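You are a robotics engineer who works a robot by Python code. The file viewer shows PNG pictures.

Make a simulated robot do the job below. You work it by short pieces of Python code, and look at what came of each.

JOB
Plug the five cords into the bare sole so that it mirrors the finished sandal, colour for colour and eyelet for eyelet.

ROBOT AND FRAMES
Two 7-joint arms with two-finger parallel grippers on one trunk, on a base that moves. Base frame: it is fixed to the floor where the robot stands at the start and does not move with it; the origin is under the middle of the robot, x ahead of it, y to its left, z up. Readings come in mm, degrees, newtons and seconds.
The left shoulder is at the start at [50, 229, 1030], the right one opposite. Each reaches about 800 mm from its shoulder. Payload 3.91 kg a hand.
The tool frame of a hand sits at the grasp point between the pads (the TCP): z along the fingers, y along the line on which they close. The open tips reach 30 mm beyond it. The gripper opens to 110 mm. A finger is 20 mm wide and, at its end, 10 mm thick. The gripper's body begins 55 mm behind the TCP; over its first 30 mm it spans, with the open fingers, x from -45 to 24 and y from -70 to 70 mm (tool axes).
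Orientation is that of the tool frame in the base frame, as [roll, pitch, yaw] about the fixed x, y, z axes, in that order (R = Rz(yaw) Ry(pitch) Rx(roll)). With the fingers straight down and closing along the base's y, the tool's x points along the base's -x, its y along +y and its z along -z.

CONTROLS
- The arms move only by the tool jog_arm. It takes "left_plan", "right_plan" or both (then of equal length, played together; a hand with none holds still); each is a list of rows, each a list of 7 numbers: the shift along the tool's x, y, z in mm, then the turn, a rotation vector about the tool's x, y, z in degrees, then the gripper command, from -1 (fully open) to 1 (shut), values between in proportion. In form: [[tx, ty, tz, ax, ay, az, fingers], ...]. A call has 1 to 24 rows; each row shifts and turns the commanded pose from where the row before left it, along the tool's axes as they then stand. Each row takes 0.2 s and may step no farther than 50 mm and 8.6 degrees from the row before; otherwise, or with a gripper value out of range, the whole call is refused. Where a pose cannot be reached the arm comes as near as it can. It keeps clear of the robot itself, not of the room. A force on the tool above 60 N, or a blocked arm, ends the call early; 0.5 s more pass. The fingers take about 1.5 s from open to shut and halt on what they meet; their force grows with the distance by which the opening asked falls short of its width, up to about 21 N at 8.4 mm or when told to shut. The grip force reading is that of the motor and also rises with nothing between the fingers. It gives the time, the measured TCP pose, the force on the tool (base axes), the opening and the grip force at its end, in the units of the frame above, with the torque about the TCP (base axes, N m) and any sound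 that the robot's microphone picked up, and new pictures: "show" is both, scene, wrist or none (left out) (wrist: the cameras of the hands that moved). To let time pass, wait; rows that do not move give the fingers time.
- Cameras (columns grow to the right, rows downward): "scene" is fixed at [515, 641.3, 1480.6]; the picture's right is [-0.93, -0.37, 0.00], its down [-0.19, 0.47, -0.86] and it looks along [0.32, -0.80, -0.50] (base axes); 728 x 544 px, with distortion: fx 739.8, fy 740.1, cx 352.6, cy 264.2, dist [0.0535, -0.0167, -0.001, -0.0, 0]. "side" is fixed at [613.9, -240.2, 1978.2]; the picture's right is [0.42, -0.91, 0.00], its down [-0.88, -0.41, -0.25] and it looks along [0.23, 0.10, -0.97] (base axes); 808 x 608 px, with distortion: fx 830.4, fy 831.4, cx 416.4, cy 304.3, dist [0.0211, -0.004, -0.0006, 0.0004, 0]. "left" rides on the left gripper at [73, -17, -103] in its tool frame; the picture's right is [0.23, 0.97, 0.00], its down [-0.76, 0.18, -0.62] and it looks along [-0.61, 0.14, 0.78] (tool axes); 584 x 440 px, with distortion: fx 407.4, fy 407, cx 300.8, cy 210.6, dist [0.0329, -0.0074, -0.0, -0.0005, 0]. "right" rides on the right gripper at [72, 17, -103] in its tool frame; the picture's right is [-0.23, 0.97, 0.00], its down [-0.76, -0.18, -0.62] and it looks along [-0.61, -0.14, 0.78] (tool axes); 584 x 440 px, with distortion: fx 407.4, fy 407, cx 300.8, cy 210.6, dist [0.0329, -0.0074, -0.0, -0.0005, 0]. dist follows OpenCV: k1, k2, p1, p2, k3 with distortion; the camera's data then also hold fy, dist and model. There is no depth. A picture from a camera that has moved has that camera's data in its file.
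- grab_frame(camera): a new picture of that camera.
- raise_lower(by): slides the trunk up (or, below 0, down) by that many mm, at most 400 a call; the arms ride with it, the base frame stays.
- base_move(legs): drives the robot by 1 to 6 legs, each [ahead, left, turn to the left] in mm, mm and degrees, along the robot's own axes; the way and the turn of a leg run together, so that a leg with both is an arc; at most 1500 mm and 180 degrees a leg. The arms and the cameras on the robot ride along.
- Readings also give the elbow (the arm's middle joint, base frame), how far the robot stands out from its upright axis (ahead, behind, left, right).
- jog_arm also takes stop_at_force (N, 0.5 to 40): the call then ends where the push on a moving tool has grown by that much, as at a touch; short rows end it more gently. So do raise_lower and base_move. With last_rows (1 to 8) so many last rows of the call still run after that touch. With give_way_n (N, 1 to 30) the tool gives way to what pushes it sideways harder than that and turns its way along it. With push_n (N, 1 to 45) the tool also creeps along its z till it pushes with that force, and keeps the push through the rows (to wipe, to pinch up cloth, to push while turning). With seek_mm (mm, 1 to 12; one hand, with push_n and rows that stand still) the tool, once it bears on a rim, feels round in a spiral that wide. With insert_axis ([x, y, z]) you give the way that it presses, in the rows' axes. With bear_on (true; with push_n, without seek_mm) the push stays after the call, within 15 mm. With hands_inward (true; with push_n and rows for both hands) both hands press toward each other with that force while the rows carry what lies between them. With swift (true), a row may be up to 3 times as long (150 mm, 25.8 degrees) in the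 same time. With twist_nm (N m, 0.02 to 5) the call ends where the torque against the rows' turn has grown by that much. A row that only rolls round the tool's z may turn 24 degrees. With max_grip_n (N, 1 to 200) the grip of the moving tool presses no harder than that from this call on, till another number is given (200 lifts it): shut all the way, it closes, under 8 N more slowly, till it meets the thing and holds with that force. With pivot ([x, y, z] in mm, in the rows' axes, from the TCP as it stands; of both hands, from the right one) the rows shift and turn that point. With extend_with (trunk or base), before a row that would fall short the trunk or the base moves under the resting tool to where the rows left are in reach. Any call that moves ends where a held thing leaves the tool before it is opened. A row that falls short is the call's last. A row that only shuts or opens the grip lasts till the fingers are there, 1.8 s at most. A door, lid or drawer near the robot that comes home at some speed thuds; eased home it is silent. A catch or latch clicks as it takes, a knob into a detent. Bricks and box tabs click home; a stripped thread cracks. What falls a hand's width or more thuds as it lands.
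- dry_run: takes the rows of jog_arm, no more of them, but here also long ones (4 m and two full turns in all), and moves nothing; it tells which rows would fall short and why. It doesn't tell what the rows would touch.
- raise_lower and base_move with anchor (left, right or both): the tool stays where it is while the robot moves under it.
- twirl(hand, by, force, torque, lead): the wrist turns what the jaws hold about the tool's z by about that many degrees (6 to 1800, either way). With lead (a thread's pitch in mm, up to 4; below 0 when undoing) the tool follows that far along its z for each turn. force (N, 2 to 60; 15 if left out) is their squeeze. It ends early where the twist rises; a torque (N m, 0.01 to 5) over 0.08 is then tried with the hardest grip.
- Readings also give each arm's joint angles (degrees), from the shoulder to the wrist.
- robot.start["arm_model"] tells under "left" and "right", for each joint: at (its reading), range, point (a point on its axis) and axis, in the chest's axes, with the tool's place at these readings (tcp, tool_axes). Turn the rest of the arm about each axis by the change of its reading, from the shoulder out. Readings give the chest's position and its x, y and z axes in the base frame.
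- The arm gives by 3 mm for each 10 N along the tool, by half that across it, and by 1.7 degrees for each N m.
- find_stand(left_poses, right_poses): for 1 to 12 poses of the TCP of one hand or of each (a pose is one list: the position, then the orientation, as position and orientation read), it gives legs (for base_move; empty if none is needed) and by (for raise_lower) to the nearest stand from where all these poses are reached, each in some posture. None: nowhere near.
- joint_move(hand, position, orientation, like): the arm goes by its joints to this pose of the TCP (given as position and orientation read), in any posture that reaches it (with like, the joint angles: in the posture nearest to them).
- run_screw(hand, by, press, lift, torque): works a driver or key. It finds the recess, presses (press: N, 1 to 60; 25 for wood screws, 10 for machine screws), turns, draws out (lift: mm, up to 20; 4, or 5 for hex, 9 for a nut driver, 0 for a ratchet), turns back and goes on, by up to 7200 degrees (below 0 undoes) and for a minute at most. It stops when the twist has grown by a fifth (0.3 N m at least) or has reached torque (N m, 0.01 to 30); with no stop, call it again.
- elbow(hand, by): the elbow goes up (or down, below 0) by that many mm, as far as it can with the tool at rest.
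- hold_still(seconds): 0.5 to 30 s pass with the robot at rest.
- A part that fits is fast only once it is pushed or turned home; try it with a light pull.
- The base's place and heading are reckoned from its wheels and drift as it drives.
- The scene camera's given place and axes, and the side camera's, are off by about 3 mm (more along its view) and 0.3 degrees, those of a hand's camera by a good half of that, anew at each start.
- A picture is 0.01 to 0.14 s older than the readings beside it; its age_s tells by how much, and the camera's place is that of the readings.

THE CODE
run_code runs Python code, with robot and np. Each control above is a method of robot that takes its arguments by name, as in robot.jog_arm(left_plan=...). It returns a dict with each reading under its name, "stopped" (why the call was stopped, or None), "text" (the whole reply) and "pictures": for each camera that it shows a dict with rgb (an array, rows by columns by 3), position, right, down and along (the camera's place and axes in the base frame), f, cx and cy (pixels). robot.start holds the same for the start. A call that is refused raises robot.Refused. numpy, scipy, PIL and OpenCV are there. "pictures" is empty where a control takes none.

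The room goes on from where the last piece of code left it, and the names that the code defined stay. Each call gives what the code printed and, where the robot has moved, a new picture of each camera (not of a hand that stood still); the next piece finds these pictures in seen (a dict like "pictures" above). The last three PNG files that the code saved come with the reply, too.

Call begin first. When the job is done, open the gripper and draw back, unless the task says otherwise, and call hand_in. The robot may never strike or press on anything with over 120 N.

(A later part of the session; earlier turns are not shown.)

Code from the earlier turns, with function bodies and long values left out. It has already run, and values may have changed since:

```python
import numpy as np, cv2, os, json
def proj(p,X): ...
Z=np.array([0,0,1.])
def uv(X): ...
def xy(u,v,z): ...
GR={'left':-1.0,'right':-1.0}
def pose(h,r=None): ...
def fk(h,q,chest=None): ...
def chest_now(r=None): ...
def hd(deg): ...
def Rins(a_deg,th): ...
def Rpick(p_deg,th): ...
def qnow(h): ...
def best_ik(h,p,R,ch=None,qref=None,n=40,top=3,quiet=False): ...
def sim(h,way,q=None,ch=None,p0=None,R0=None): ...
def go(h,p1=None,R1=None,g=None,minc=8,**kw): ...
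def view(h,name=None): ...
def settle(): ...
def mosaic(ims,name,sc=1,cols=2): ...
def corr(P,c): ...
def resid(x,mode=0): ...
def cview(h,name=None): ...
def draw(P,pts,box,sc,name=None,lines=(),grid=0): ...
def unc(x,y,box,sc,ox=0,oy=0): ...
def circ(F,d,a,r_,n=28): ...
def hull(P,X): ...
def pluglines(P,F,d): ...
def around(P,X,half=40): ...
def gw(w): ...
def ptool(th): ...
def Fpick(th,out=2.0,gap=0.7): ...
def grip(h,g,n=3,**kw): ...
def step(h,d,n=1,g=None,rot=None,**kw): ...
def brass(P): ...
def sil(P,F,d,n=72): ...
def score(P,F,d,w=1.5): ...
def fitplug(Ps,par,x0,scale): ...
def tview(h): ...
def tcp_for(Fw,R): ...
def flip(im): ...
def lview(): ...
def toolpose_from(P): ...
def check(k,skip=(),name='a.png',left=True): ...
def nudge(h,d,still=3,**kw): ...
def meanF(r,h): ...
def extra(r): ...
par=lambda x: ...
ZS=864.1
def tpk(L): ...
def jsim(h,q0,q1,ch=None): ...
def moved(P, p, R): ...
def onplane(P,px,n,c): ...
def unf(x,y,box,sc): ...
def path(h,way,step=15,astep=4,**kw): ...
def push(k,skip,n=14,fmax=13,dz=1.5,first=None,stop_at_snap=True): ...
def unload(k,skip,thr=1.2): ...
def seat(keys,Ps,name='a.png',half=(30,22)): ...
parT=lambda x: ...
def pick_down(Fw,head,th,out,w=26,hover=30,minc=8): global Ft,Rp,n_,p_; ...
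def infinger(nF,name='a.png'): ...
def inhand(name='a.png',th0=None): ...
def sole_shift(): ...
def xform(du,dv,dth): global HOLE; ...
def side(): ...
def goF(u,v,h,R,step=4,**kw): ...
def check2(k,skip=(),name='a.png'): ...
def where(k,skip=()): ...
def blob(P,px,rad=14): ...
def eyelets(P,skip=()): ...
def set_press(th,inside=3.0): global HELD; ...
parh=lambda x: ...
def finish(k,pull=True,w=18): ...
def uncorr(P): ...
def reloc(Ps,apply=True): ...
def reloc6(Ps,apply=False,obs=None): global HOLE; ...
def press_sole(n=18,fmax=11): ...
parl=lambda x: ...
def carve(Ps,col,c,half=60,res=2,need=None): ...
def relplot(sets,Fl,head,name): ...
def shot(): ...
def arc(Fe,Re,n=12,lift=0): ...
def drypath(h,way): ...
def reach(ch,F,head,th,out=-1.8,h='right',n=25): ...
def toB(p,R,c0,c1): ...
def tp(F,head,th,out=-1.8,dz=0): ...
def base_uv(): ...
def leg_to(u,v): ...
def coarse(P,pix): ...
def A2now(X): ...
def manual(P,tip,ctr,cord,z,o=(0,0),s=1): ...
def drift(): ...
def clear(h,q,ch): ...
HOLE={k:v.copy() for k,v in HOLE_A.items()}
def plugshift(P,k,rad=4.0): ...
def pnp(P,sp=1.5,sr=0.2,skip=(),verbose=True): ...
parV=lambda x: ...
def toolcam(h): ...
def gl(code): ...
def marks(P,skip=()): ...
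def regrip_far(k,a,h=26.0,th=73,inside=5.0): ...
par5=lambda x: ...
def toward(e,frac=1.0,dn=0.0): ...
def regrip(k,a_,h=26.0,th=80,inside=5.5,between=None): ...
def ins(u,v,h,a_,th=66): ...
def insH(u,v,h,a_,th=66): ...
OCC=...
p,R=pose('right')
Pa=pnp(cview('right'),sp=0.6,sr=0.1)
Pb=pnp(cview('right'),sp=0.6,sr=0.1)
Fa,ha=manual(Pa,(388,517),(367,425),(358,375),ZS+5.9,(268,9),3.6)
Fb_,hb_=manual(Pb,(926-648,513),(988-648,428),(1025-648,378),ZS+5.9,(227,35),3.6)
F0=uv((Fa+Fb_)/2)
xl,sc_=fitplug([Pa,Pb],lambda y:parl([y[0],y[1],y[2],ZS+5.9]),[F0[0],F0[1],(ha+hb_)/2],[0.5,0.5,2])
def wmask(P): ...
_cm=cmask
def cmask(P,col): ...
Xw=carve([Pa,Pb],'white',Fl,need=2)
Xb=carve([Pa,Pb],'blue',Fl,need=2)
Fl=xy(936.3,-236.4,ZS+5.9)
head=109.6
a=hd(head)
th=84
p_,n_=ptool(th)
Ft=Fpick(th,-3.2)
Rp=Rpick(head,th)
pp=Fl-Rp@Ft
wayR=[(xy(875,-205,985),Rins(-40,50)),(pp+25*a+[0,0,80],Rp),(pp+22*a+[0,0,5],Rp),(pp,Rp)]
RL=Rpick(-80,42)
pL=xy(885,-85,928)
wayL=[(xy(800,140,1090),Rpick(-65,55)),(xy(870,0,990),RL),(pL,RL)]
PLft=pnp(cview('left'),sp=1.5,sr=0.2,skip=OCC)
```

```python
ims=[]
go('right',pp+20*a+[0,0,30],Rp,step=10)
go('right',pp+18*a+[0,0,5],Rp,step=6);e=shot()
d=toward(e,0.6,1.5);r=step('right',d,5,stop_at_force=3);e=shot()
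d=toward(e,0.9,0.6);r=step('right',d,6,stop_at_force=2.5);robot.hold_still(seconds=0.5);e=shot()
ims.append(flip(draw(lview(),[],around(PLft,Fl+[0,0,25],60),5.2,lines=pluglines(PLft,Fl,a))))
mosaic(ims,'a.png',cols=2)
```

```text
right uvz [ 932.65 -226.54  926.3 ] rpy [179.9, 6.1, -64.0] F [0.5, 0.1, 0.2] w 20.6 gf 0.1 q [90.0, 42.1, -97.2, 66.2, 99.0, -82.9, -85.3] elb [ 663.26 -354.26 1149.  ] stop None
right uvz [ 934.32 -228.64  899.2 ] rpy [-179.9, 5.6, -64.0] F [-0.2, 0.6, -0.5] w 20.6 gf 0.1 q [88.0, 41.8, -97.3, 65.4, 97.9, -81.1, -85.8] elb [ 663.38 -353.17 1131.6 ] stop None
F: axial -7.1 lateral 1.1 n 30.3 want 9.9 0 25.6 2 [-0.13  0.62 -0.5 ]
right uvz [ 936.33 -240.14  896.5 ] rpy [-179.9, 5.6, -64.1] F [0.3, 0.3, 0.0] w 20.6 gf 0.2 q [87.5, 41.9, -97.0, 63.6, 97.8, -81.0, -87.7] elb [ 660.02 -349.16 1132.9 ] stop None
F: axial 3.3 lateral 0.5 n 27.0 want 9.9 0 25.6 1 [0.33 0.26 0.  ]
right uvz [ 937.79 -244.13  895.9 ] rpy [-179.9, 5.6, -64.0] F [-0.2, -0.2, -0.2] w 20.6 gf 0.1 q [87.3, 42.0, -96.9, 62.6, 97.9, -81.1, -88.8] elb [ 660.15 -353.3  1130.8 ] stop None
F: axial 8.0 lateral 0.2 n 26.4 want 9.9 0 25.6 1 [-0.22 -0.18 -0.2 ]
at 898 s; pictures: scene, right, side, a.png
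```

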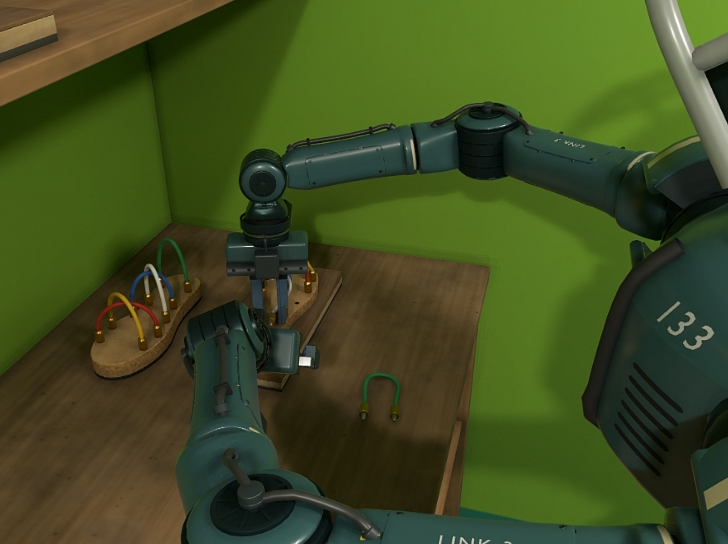

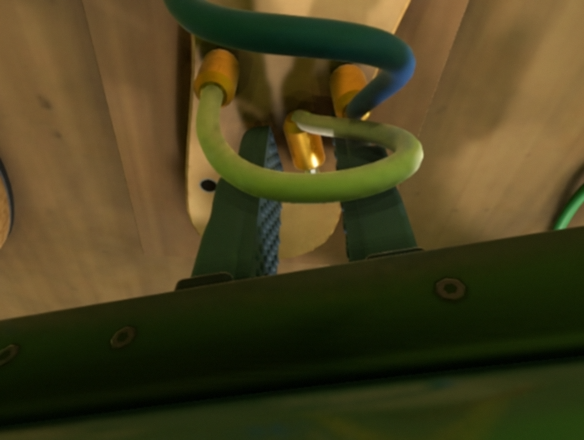

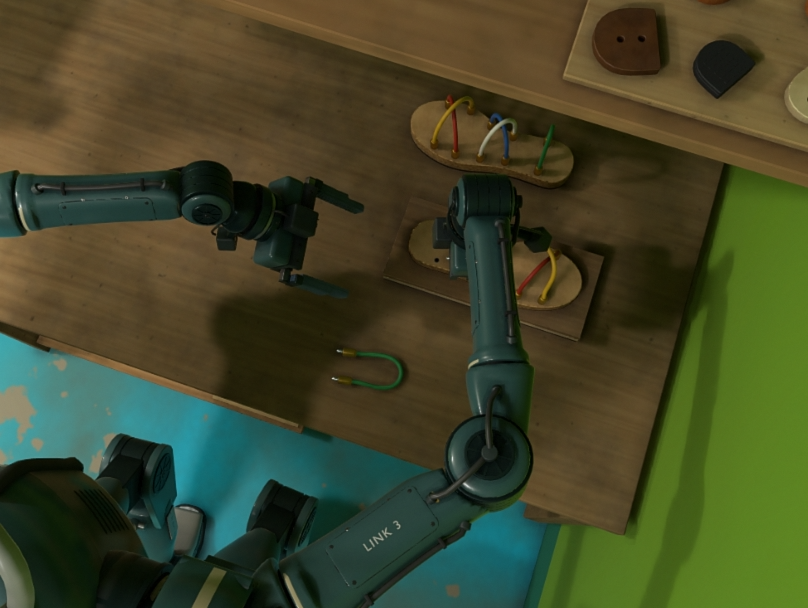

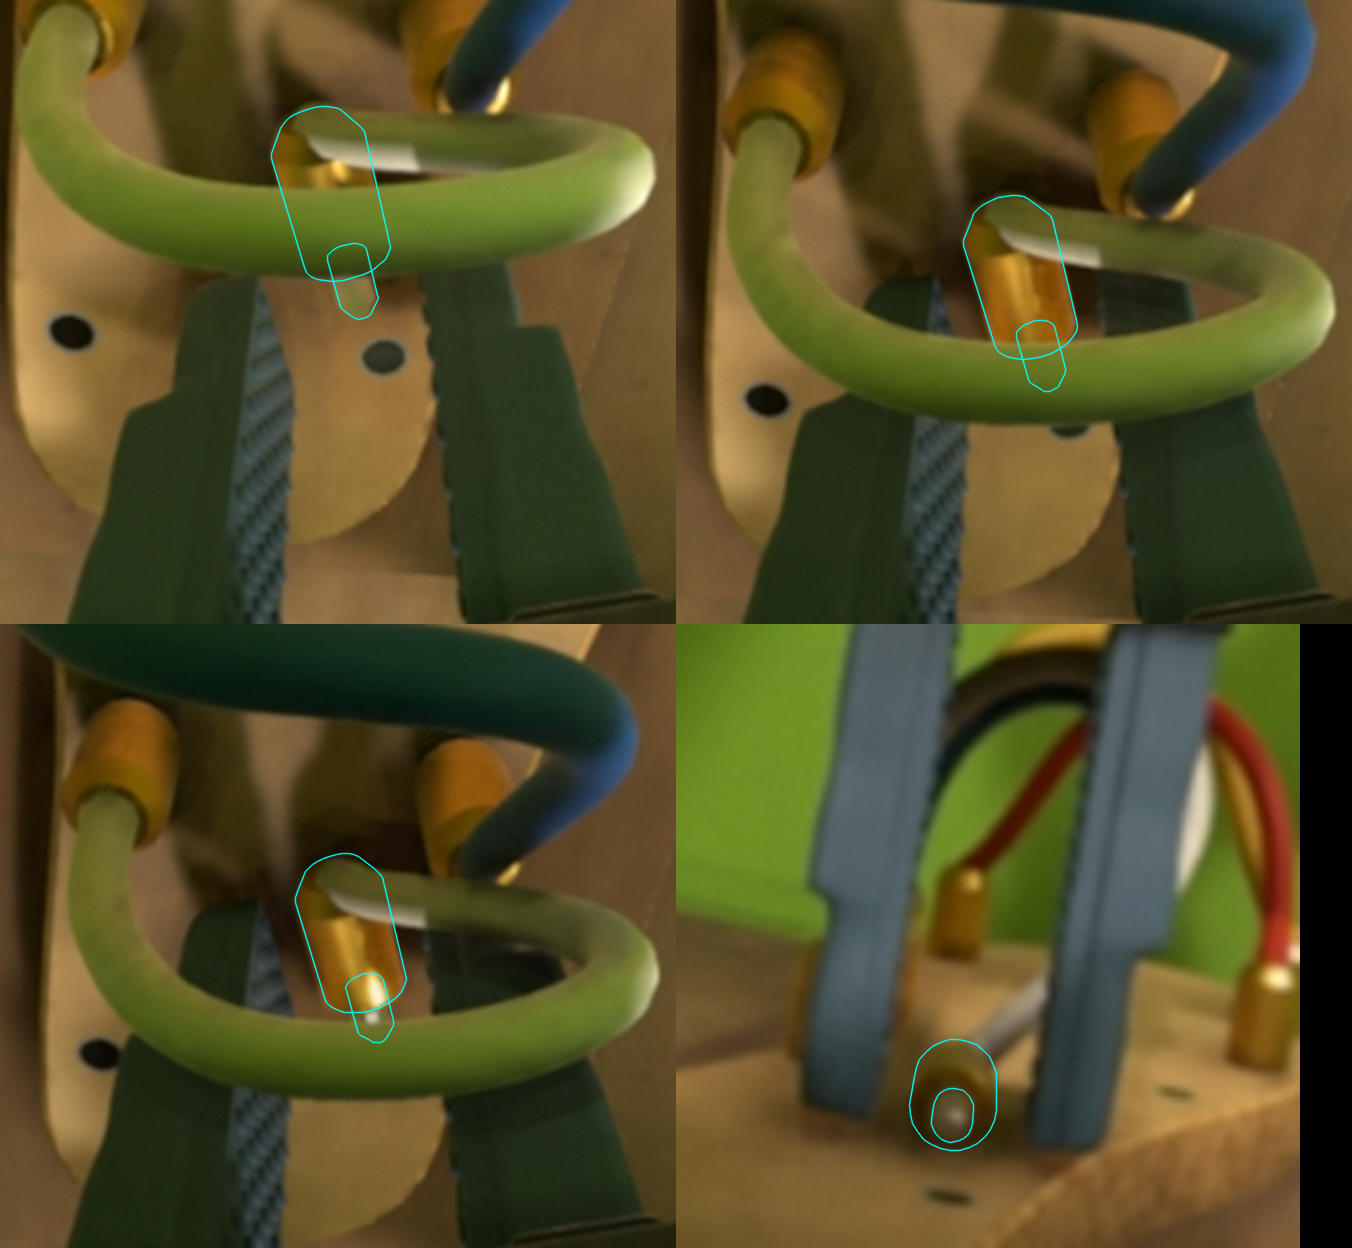

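```python
ims=[]
r=step('right',-2.6*a+[0,0,-0.7],6,stop_at_force=2.0);robot.hold_still(seconds=0.5);e=shot()
Pt=tview('right')
mosaic([draw(Pt,[],(260,95,360,195),6,lines=pluglines(Pt,ax*p_+25.7*n_,p_)) for ax in (9,10.5,12)],'a.png',cols=3)
```

```text
right uvz [ 938.37 -247.01  897.  ] rpy [-179.9, 5.6, -64.0] F [0.5, 0.3, 1.0] w 20.6 gf 0.1 q [87.2, 42.0, -96.8, 62.1, 97.9, -81.2, -89.2] elb [ 660.15 -353.3  1130.8 ] stop None
F: axial 11.2 lateral -0.4 n 27.6 want 9.9 0 25.6 1 [0.53 0.24 1.  ]
at 900 s; pictures: scene, side, a.png
```

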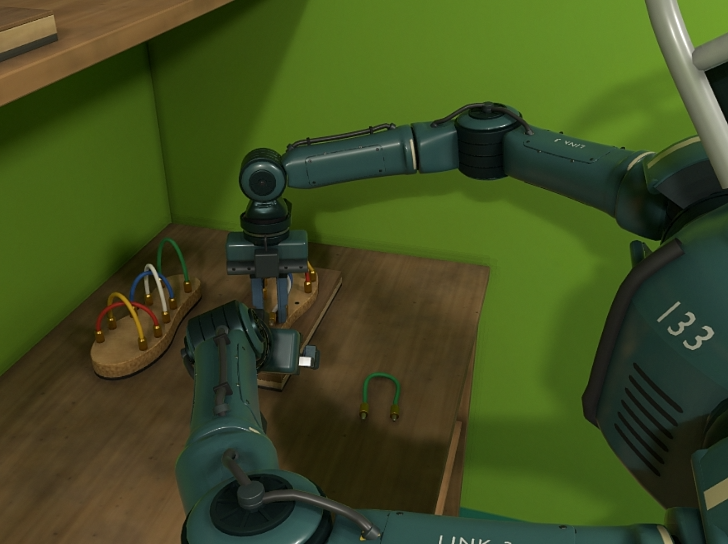

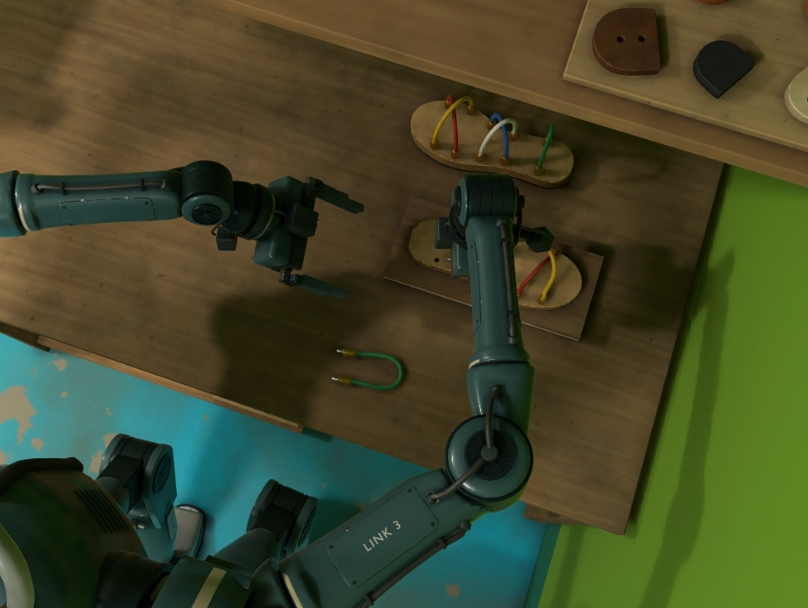

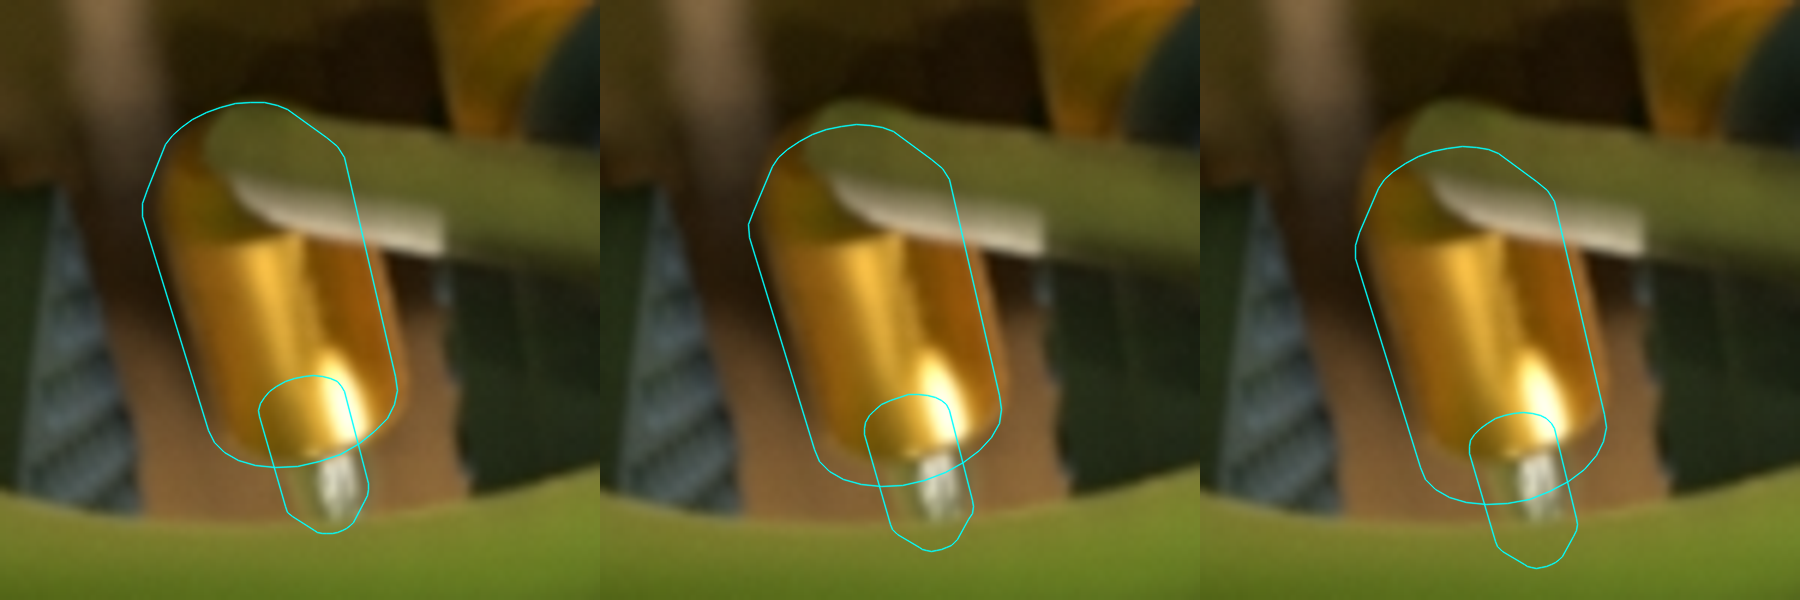

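```python
r=step('right',-0.7*a+[0,0,-3.5],8,stop_at_force=2.0);r=nudge('right',[0,0,0]);print(uv(meanF(r,'right')));e=shot()
Pt=tview('right');nF=n_@np.array([10,0,30])-5.8;print(nF)
mosaic([draw(Pt,[],(260,95,360,195),6,lines=pluglines(Pt,ax*p_+nF*n_,p_)) for ax in (9,10.5,12)],'a.png',cols=3)
```

```text
right uvz [ 938.68 -247.85  895.1 ] rpy [-179.9, 5.5, -64.0] F [-0.1, 0.7, 0.5] w 20.7 gf 0.0 q [87.1, 41.9, -96.7, 62.0, 97.8, -81.1, -89.3] elb [ 661.76 -355.9  1128.5 ] stop stopped in row 5 (right hand): the force on the tool changed by as much as was asked; the commanded pose now lies on the row's line, as far along as the tool got
[0.02 0.11 0.06]
F: axial 11.4 lateral -0.3 n 25.2 want 9.9 0 25.6 1 [-0.16 -0.49  0.6 ]
25.080941493724733
at 903 s; pictures: scene, side, a.png
```

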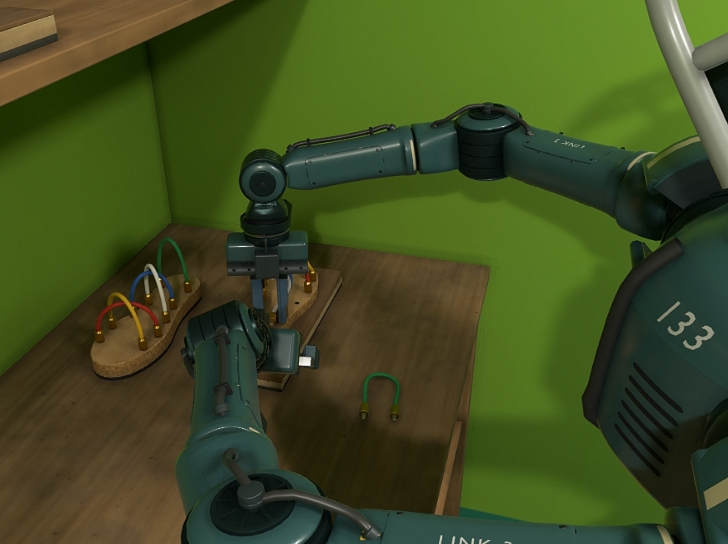

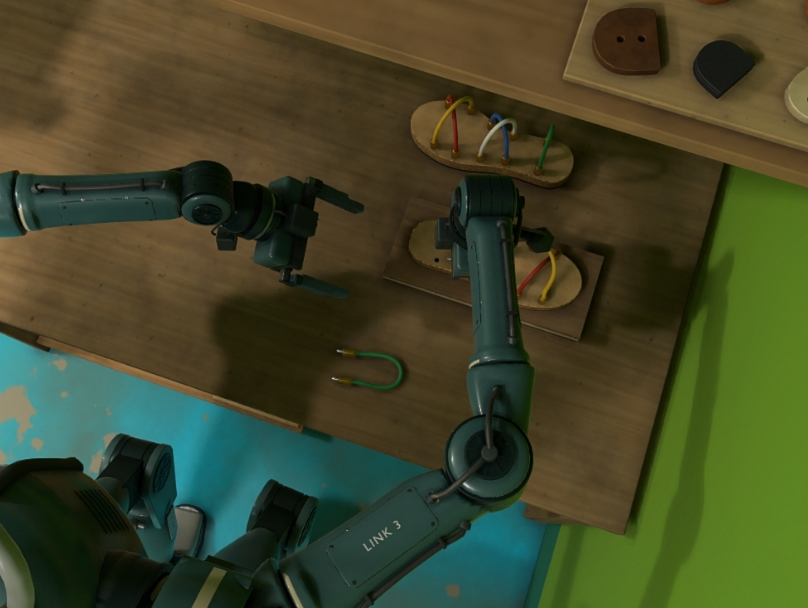

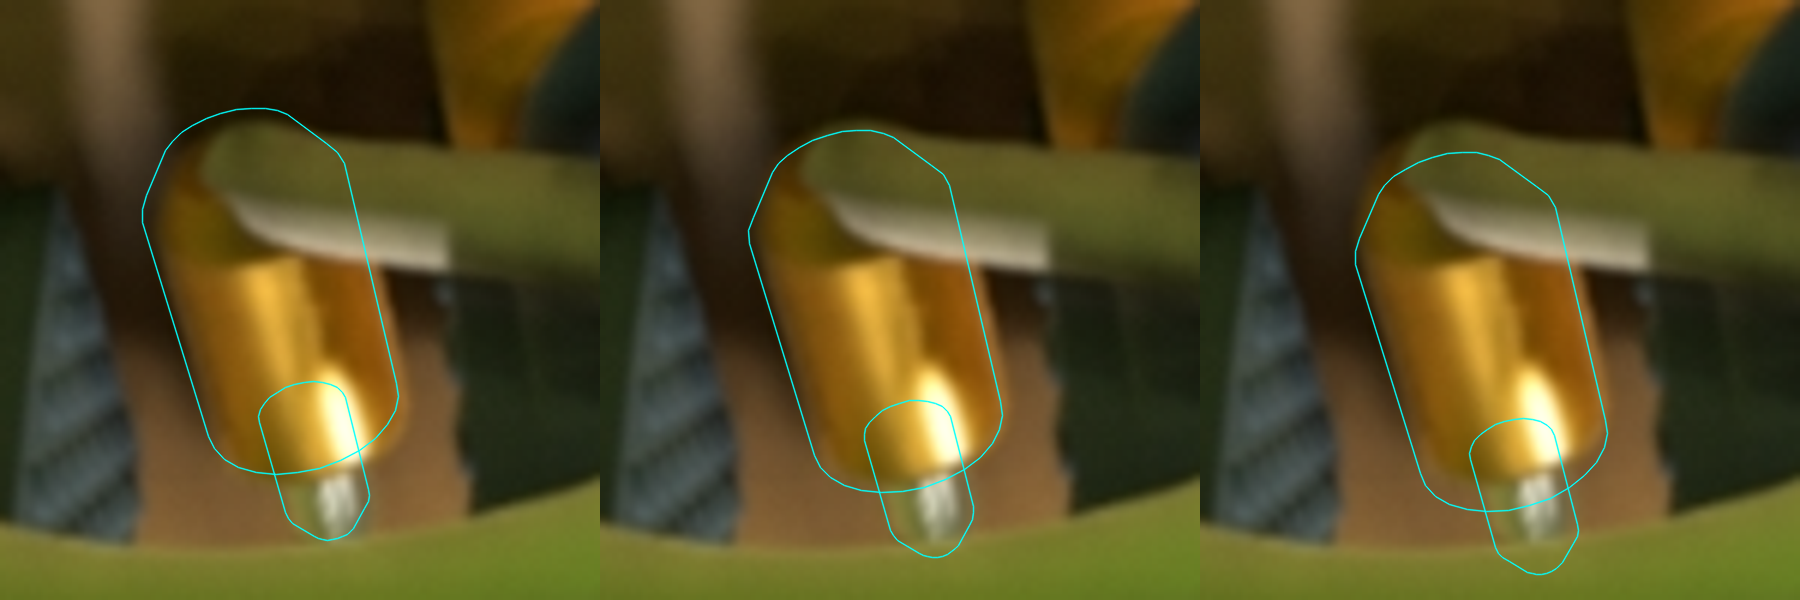

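```python
HELD={'F':10.1*p_+nF*n_,'d':p_}
grip('right',1.0,4)
r=step('right',8*a+[0,0,14],6);robot.hold_still(seconds=0.5)
Pw,Ql,Qt,Pt=inhand()
R3=Rins(8,84)
way1=arc(xy(905,-235,ZS+52),Rins(-12,84),n=14,lift=0)
print(sim('right',way1),drypath('right',way1))
```

```text
right uvz [ 938.47 -247.93  895.2 ] rpy [-179.3, 5.5, -64.0] F [0.4, -0.4, 0.6] w 10.7 gf 21.0 q [87.0, 42.4, -96.6, 62.7, 97.6, -80.6, -89.1] elb [ 662.39 -353.05 1127.1 ] stop None
right uvz [ 936.59 -239.67  909.3 ] rpy [-179.3, 5.5, -64.0] F [-1.2, -0.2, 0.1] w 10.7 gf 20.2 q [88.3, 42.9, -96.1, 65.1, 97.5, -82.0, -87.1] elb [ 658.68 -356.46 1133.3 ] stop None
pnp ['f5', 'F4'] corr [-0.07  0.3   0.71 -0.01 -0.01  0.01] res [0.18 1.22]
pnp ['f5', 'N2'] corr [ 0.11  0.28 -0.11 -0.09  0.   -0.02] res [0.06 0.42]
(array([  85.4 ,   57.94, -126.53,  118.72,  -23.95,  -80.06,  -57.26]), np.float64(0.001439316090603235), np.float64(20.471298976271683), (38, 'arch', 'body')) every row is in reach
at 906 s; pictures: scene, right, side, a.png
```

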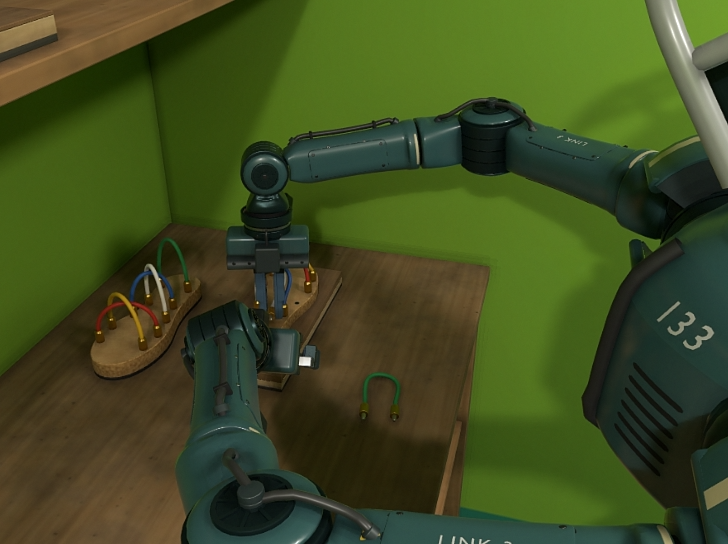

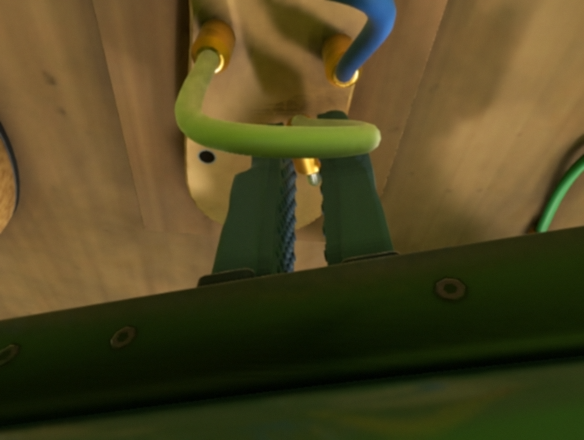

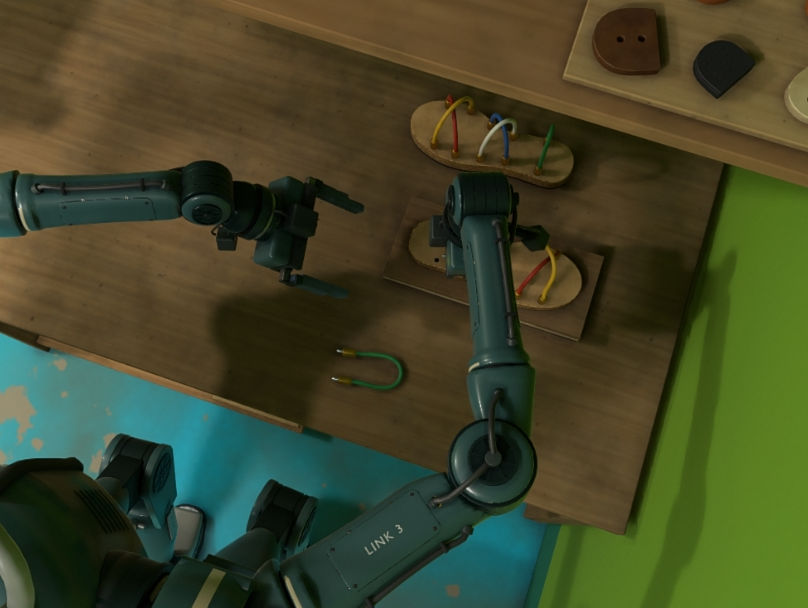

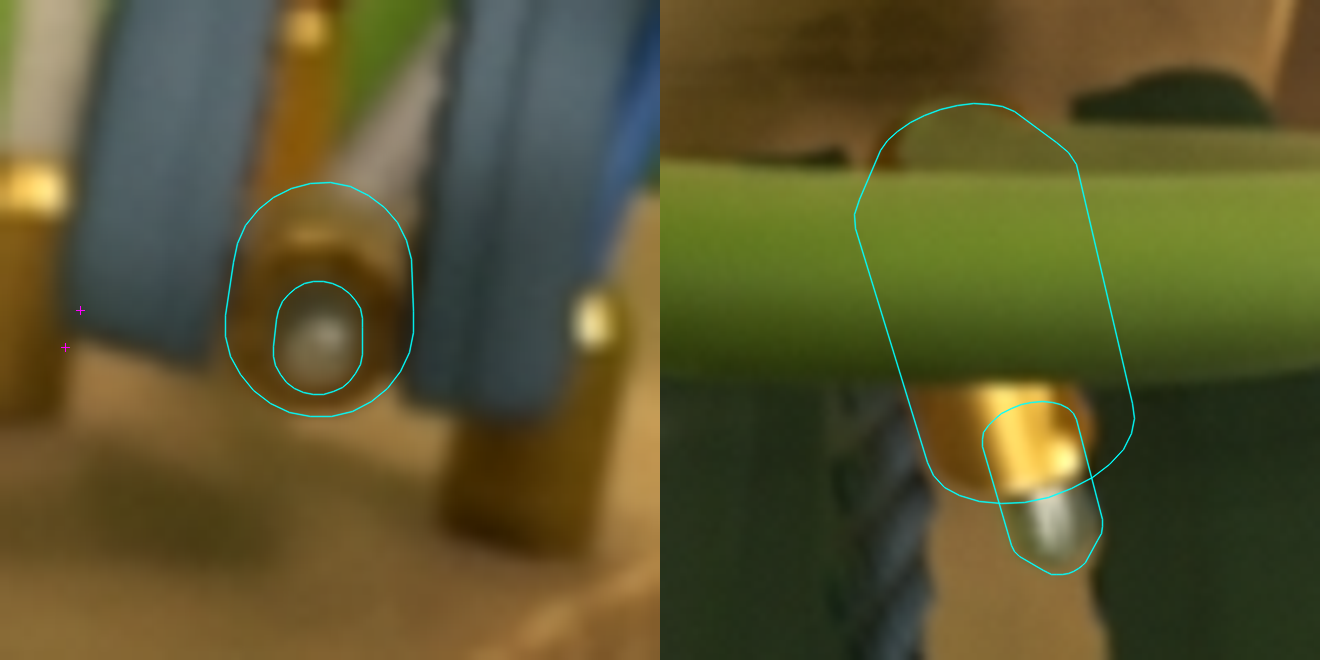

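```python
go('left',pose('left')[0]+xy(0,28,0),RL,step=15)
way1=arc(xy(905,-238,ZS+55),Rins(-10,84),n=14,lift=0)
path('right',way1,step=8,astep=3);robot.hold_still(seconds=0.5)
PLft=pnp(cview('left'),sp=0.8,sr=0.15,skip=OCC)
Sd=side()
mosaic([flip(draw(PLft,[],around(PLft,xy(935,-270,ZS+55),85),4.2)),cv2.resize(Sd['rgb'][205:325,420:540],(714,714),interpolation=cv2.INTER_CUBIC)],'a.png')
```

```text
left uvz [884.49 -58.3  928.3 ] rpy [179.8, 48.1, 106.2] F [-0.1, 0.4, -0.7] w 110.2 gf 0.0 q [82.3, 11.1, -95.1, 75.2, 104.6, -36.5, -27.6] elb [ 711.    341.21 1102.3 ] stop None
right uvz [ 878.66 -234.88  928.7 ] rpy [-177.9, -83.5, -5.4] F [0.0, -0.1, -0.7] w 10.7 gf 21.2 q [85.9, 61.5, -125.3, 120.3, -25.1, -75.6, -58.7] elb [ 579.08 -427.   1114.6 ] stop None
pnp ['F1', 'N2', 'N1', 'N4', 'F4'] corr [-0.11 -0.43 -0.13  0.06 -0.06 -0.01] res [0.17 0.54 5.84 0.46 0.1 ]
at 917 s; pictures: scene, right, left, side, a.png
```

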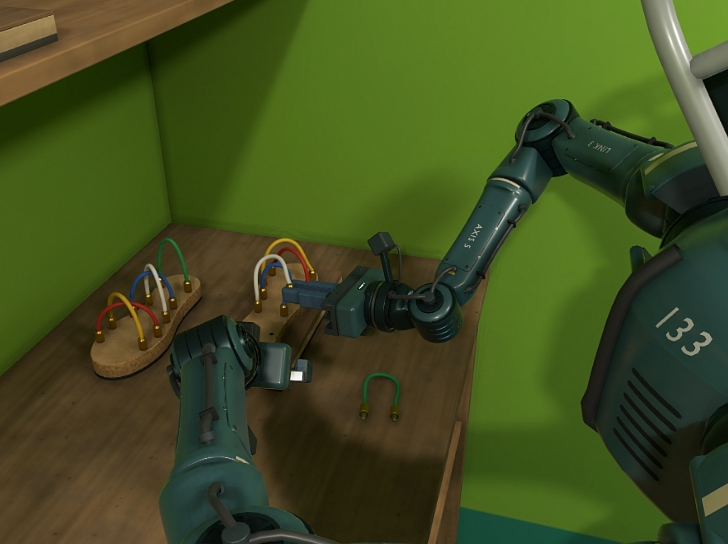

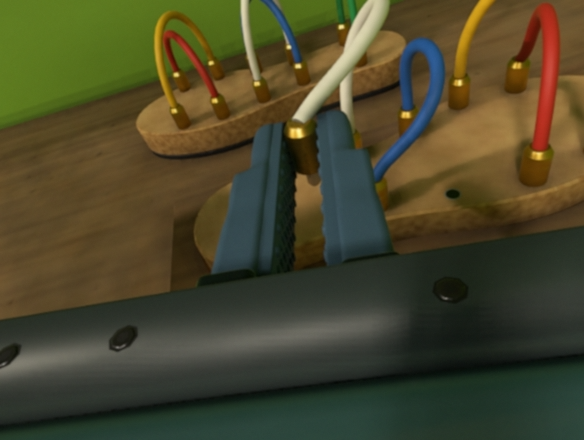

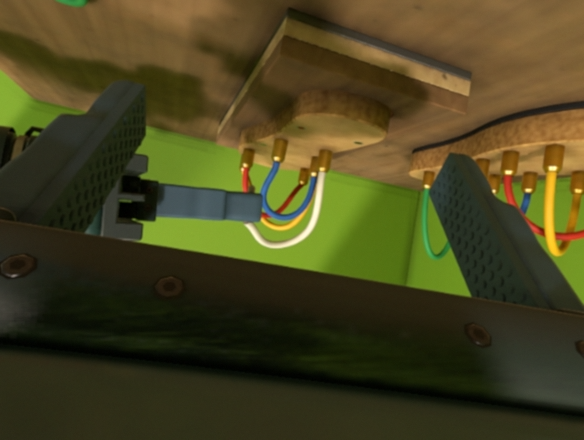

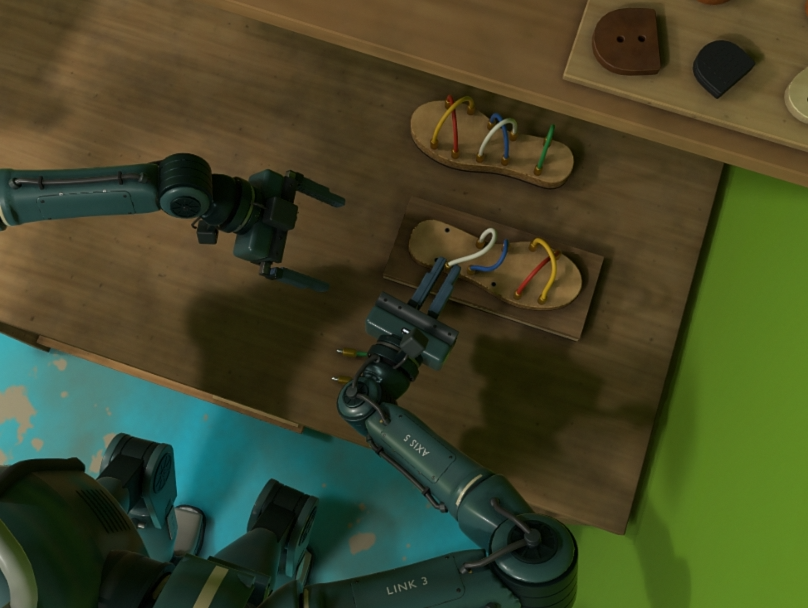

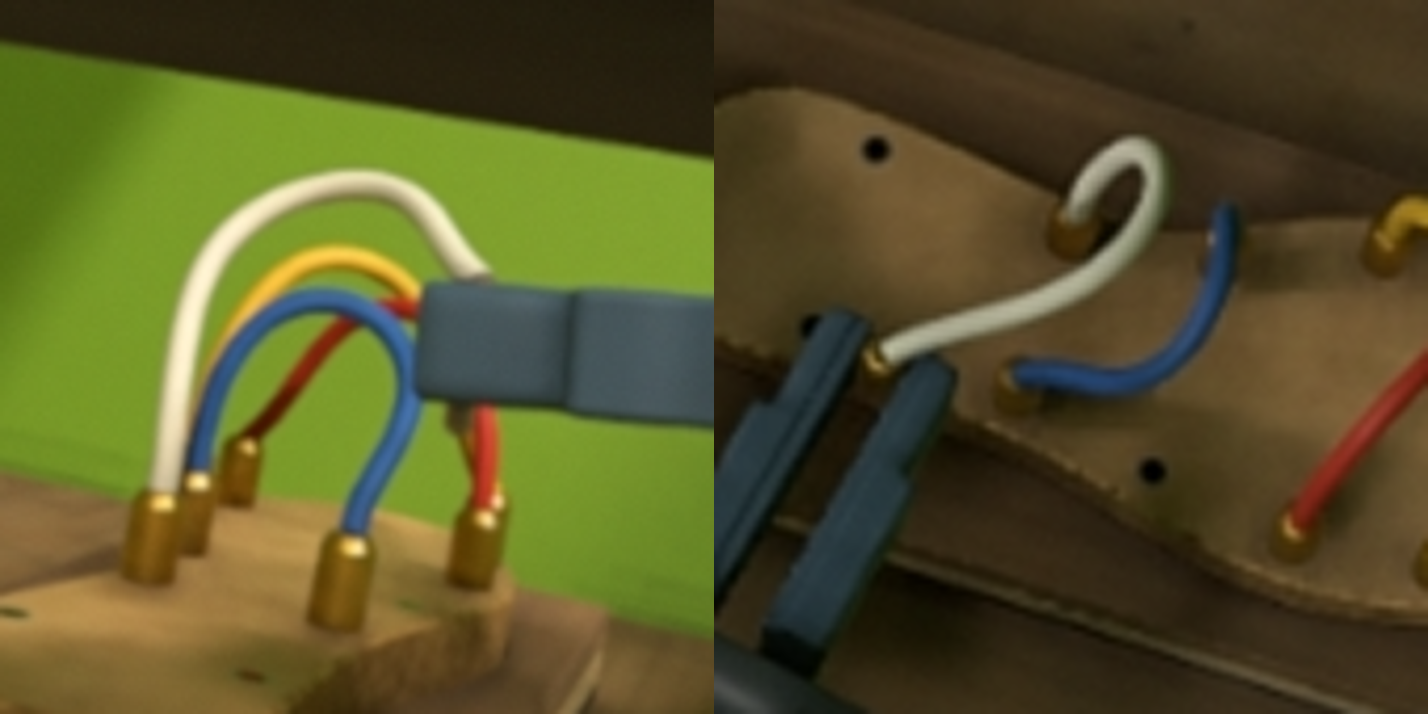

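```python
R3=Rins(8,84);n3=uv(HOLE['n3'])
def wp(u,v,h,R): return (tcp_for(xy(u,v,ZS+h),R),R)
way2=[wp(899,-268,56,Rins(-2,84)),wp(900,-303,54,R3),wp(903,-304,22,R3),wp(n3[0]-1,n3[1],20,R3)]
print(sim('right',way2),drypath('right',way2))
path('right',way2[:2],step=5,astep=2)
Sd=side();im1=cv2.resize(Sd['rgb'][205:325,430:550],(600,600),interpolation=cv2.INTER_CUBIC)
path('right',way2[2:],step=4,astep=2);robot.hold_still(seconds=0.5)
Sd=side();im2=cv2.resize(Sd['rgb'][205:325,430:550],(600,600),interpolation=cv2.INTER_CUBIC)
PLft=pnp(cview('left'),sp=0.8,sr=0.15,skip=OCC+('n3',))
mosaic([im1,im2,flip(draw(PLft,[],around(PLft,xy(935,-290,ZS+40),75),4.0))],'b.png',cols=3)
e=check('n3',OCC)
```

```text
(array([  85.79,   73.21, -129.95,  104.71,  -59.28,  -45.02,  -32.66]), np.float64(0.18995743717441813), np.float64(16.516102249874336), (34, 'wall', 'elbow')) every row is in reach
right uvz [ 876.16 -306.25  930.6 ] rpy [178.3, -83.6, 16.0] F [0.5, 0.1, 0.4] w 10.7 gf 21.3 q [87.3, 81.0, -124.8, 112.6, -55.0, -39.2, -41.2] elb [ 482.51 -466.32 1124.2 ] stop None
right uvz [ 895.73 -305.87  891.3 ] rpy [178.7, -84.3, 16.0] F [-1.0, -0.1, -0.5] w 10.7 gf 20.5 q [81.1, 74.2, -123.8, 104.3, -60.3, -43.1, -33.4] elb [ 513.18 -456.02 1107.8 ] stop None
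pnp ['F1', 'N4', 'F4'] corr [-0.11 -0.39 -0.06  0.08 -0.03  0.01] res [0.05 0.34 0.13]
pnp ['f5', 'n5', 'F1', 'N1'] corr [ 0.61  0.14  0.07 -0.04  0.18 -0.1 ] res [0.12 0.05 0.37 0.2 ]
tip-hole uvz: by camera [ 0.35 -0.54  7.87] by reading [ 0.45 -0.19  7.64] axis [ 0. -0. -1.]
at 924 s; pictures: scene, right, side, b.png, a.png
```

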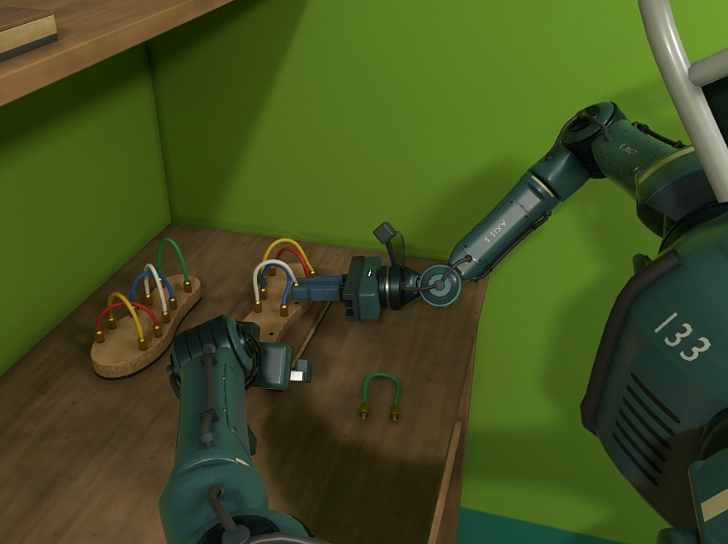

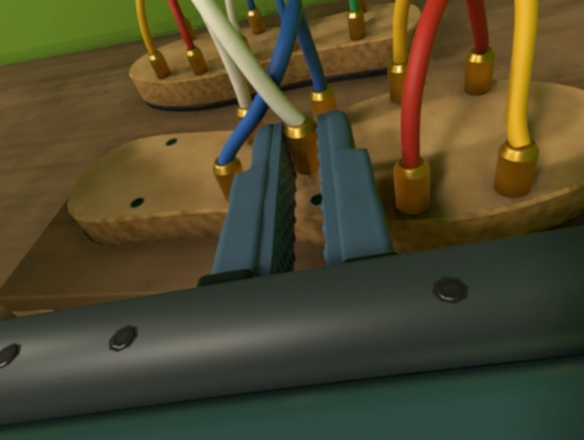

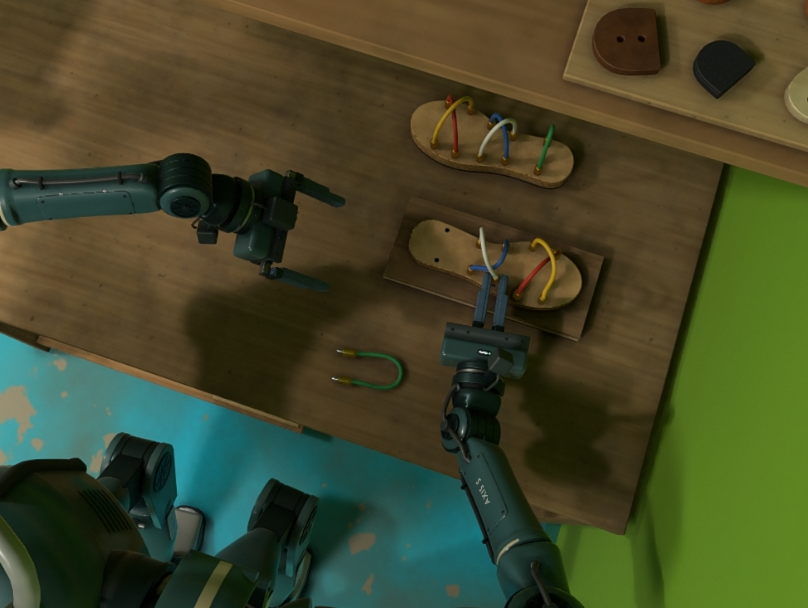

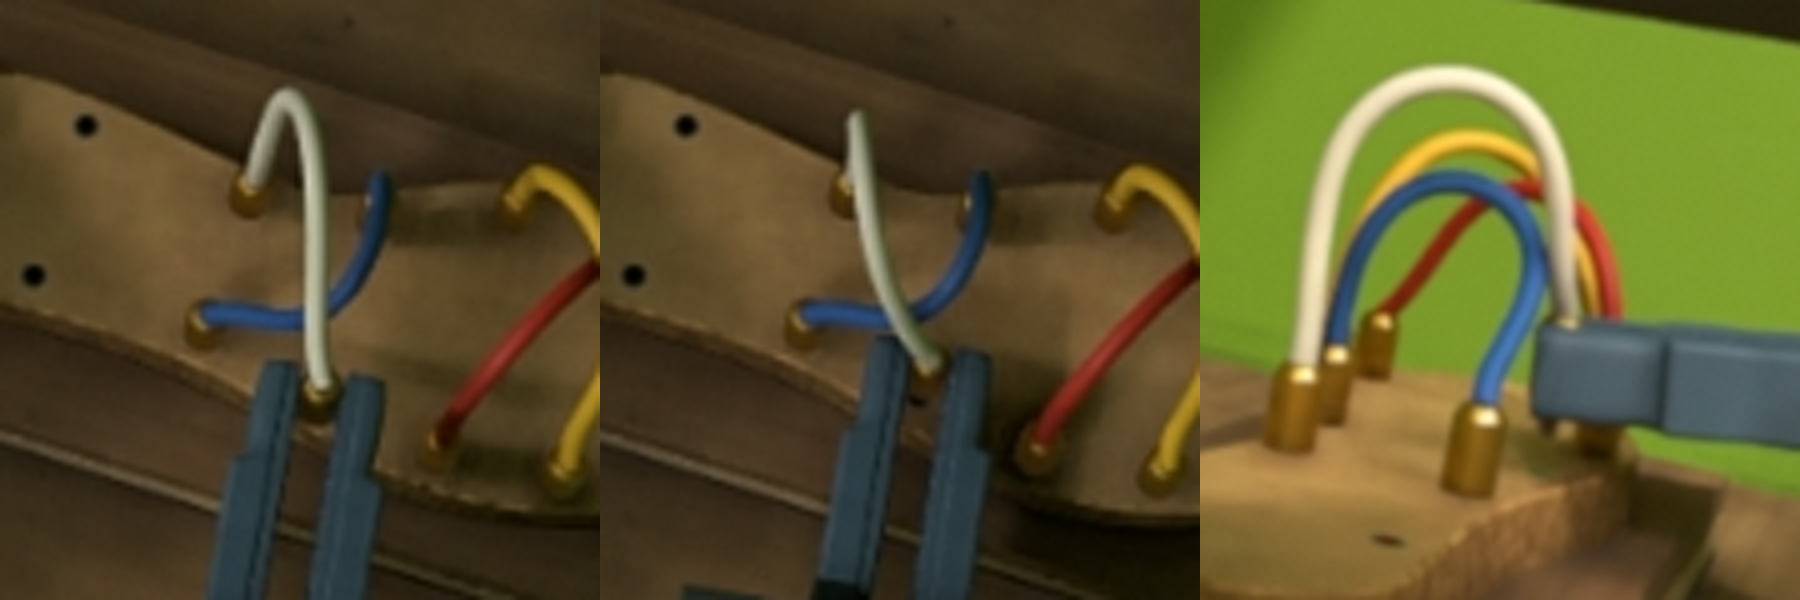

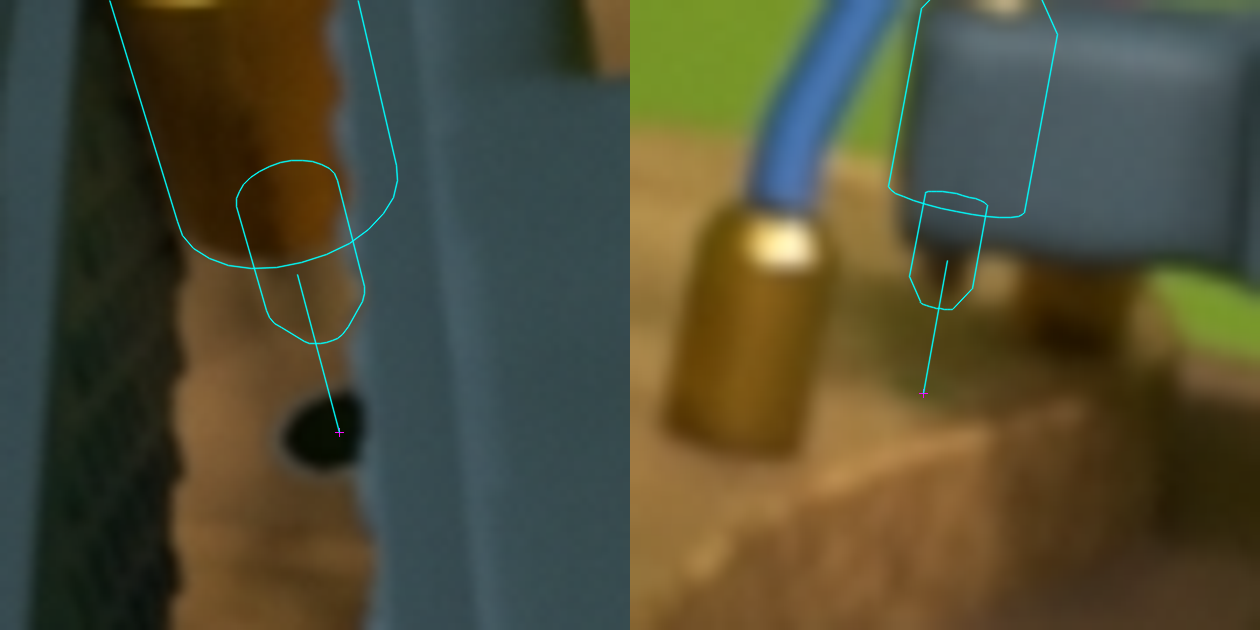

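```python
HELD={'F':9.6*p_+nF*n_,'d':p_}
got=push('n3',OCC,n=14,fmax=8.5,first=xy(-0.2,0.5,-6))
e=check('n3',OCC)
```

```text
0 F-hole [-0.13  0.3  12.18] force [ 0.3  -0.29 -0.52] 10.7 21.0 [] 
1 F-hole [-0.11  0.18 11.18] force [ 0.31 -0.28 -0.3 ] 10.7 21.0 [] 
2 F-hole [-0.09  0.24  9.51] force [ 0.06 -0.13  0.14] 10.7 21.6 [] 
3 F-hole [0.11 0.06 8.26] force [-0.17 -0.39  1.63] 10.7 21.1 [] 
4 F-hole [0.1  0.05 7.52] force [ 0.09 -0.24  3.42] 10.7 21.1 [] 
5 F-hole [0.07 0.09 6.65] force [-0.55 -0.6   4.71] 10.7 21.2 [] 
6 F-hole [-0.02  0.07  6.21] force [-0.89 -0.43  5.43] 10.7 21.3 [] 
7 F-hole [0.09 0.03 5.56] force [-1.42 -0.93  7.37] 10.7 21.0 [] 
8 F-hole [-0.01  0.11  5.21] force [-1.95 -1.11  8.87] 10.7 21.0 [] 
pnp ['f5', 'n5', 'F1', 'N2', 'N1', 'F3'] corr [ 0.72 -0.33  0.75  0.04  0.13 -0.01] res [0.1  0.14 0.02 0.68 0.34 0.59]
tip-hole uvz: by camera [ 0.15  0.08 -4.25] by reading [-1.57  0.67 -3.59] axis [ 0.02 -0.01 -1.  ]
at 932 s; pictures: scene, right, side, a.png
```

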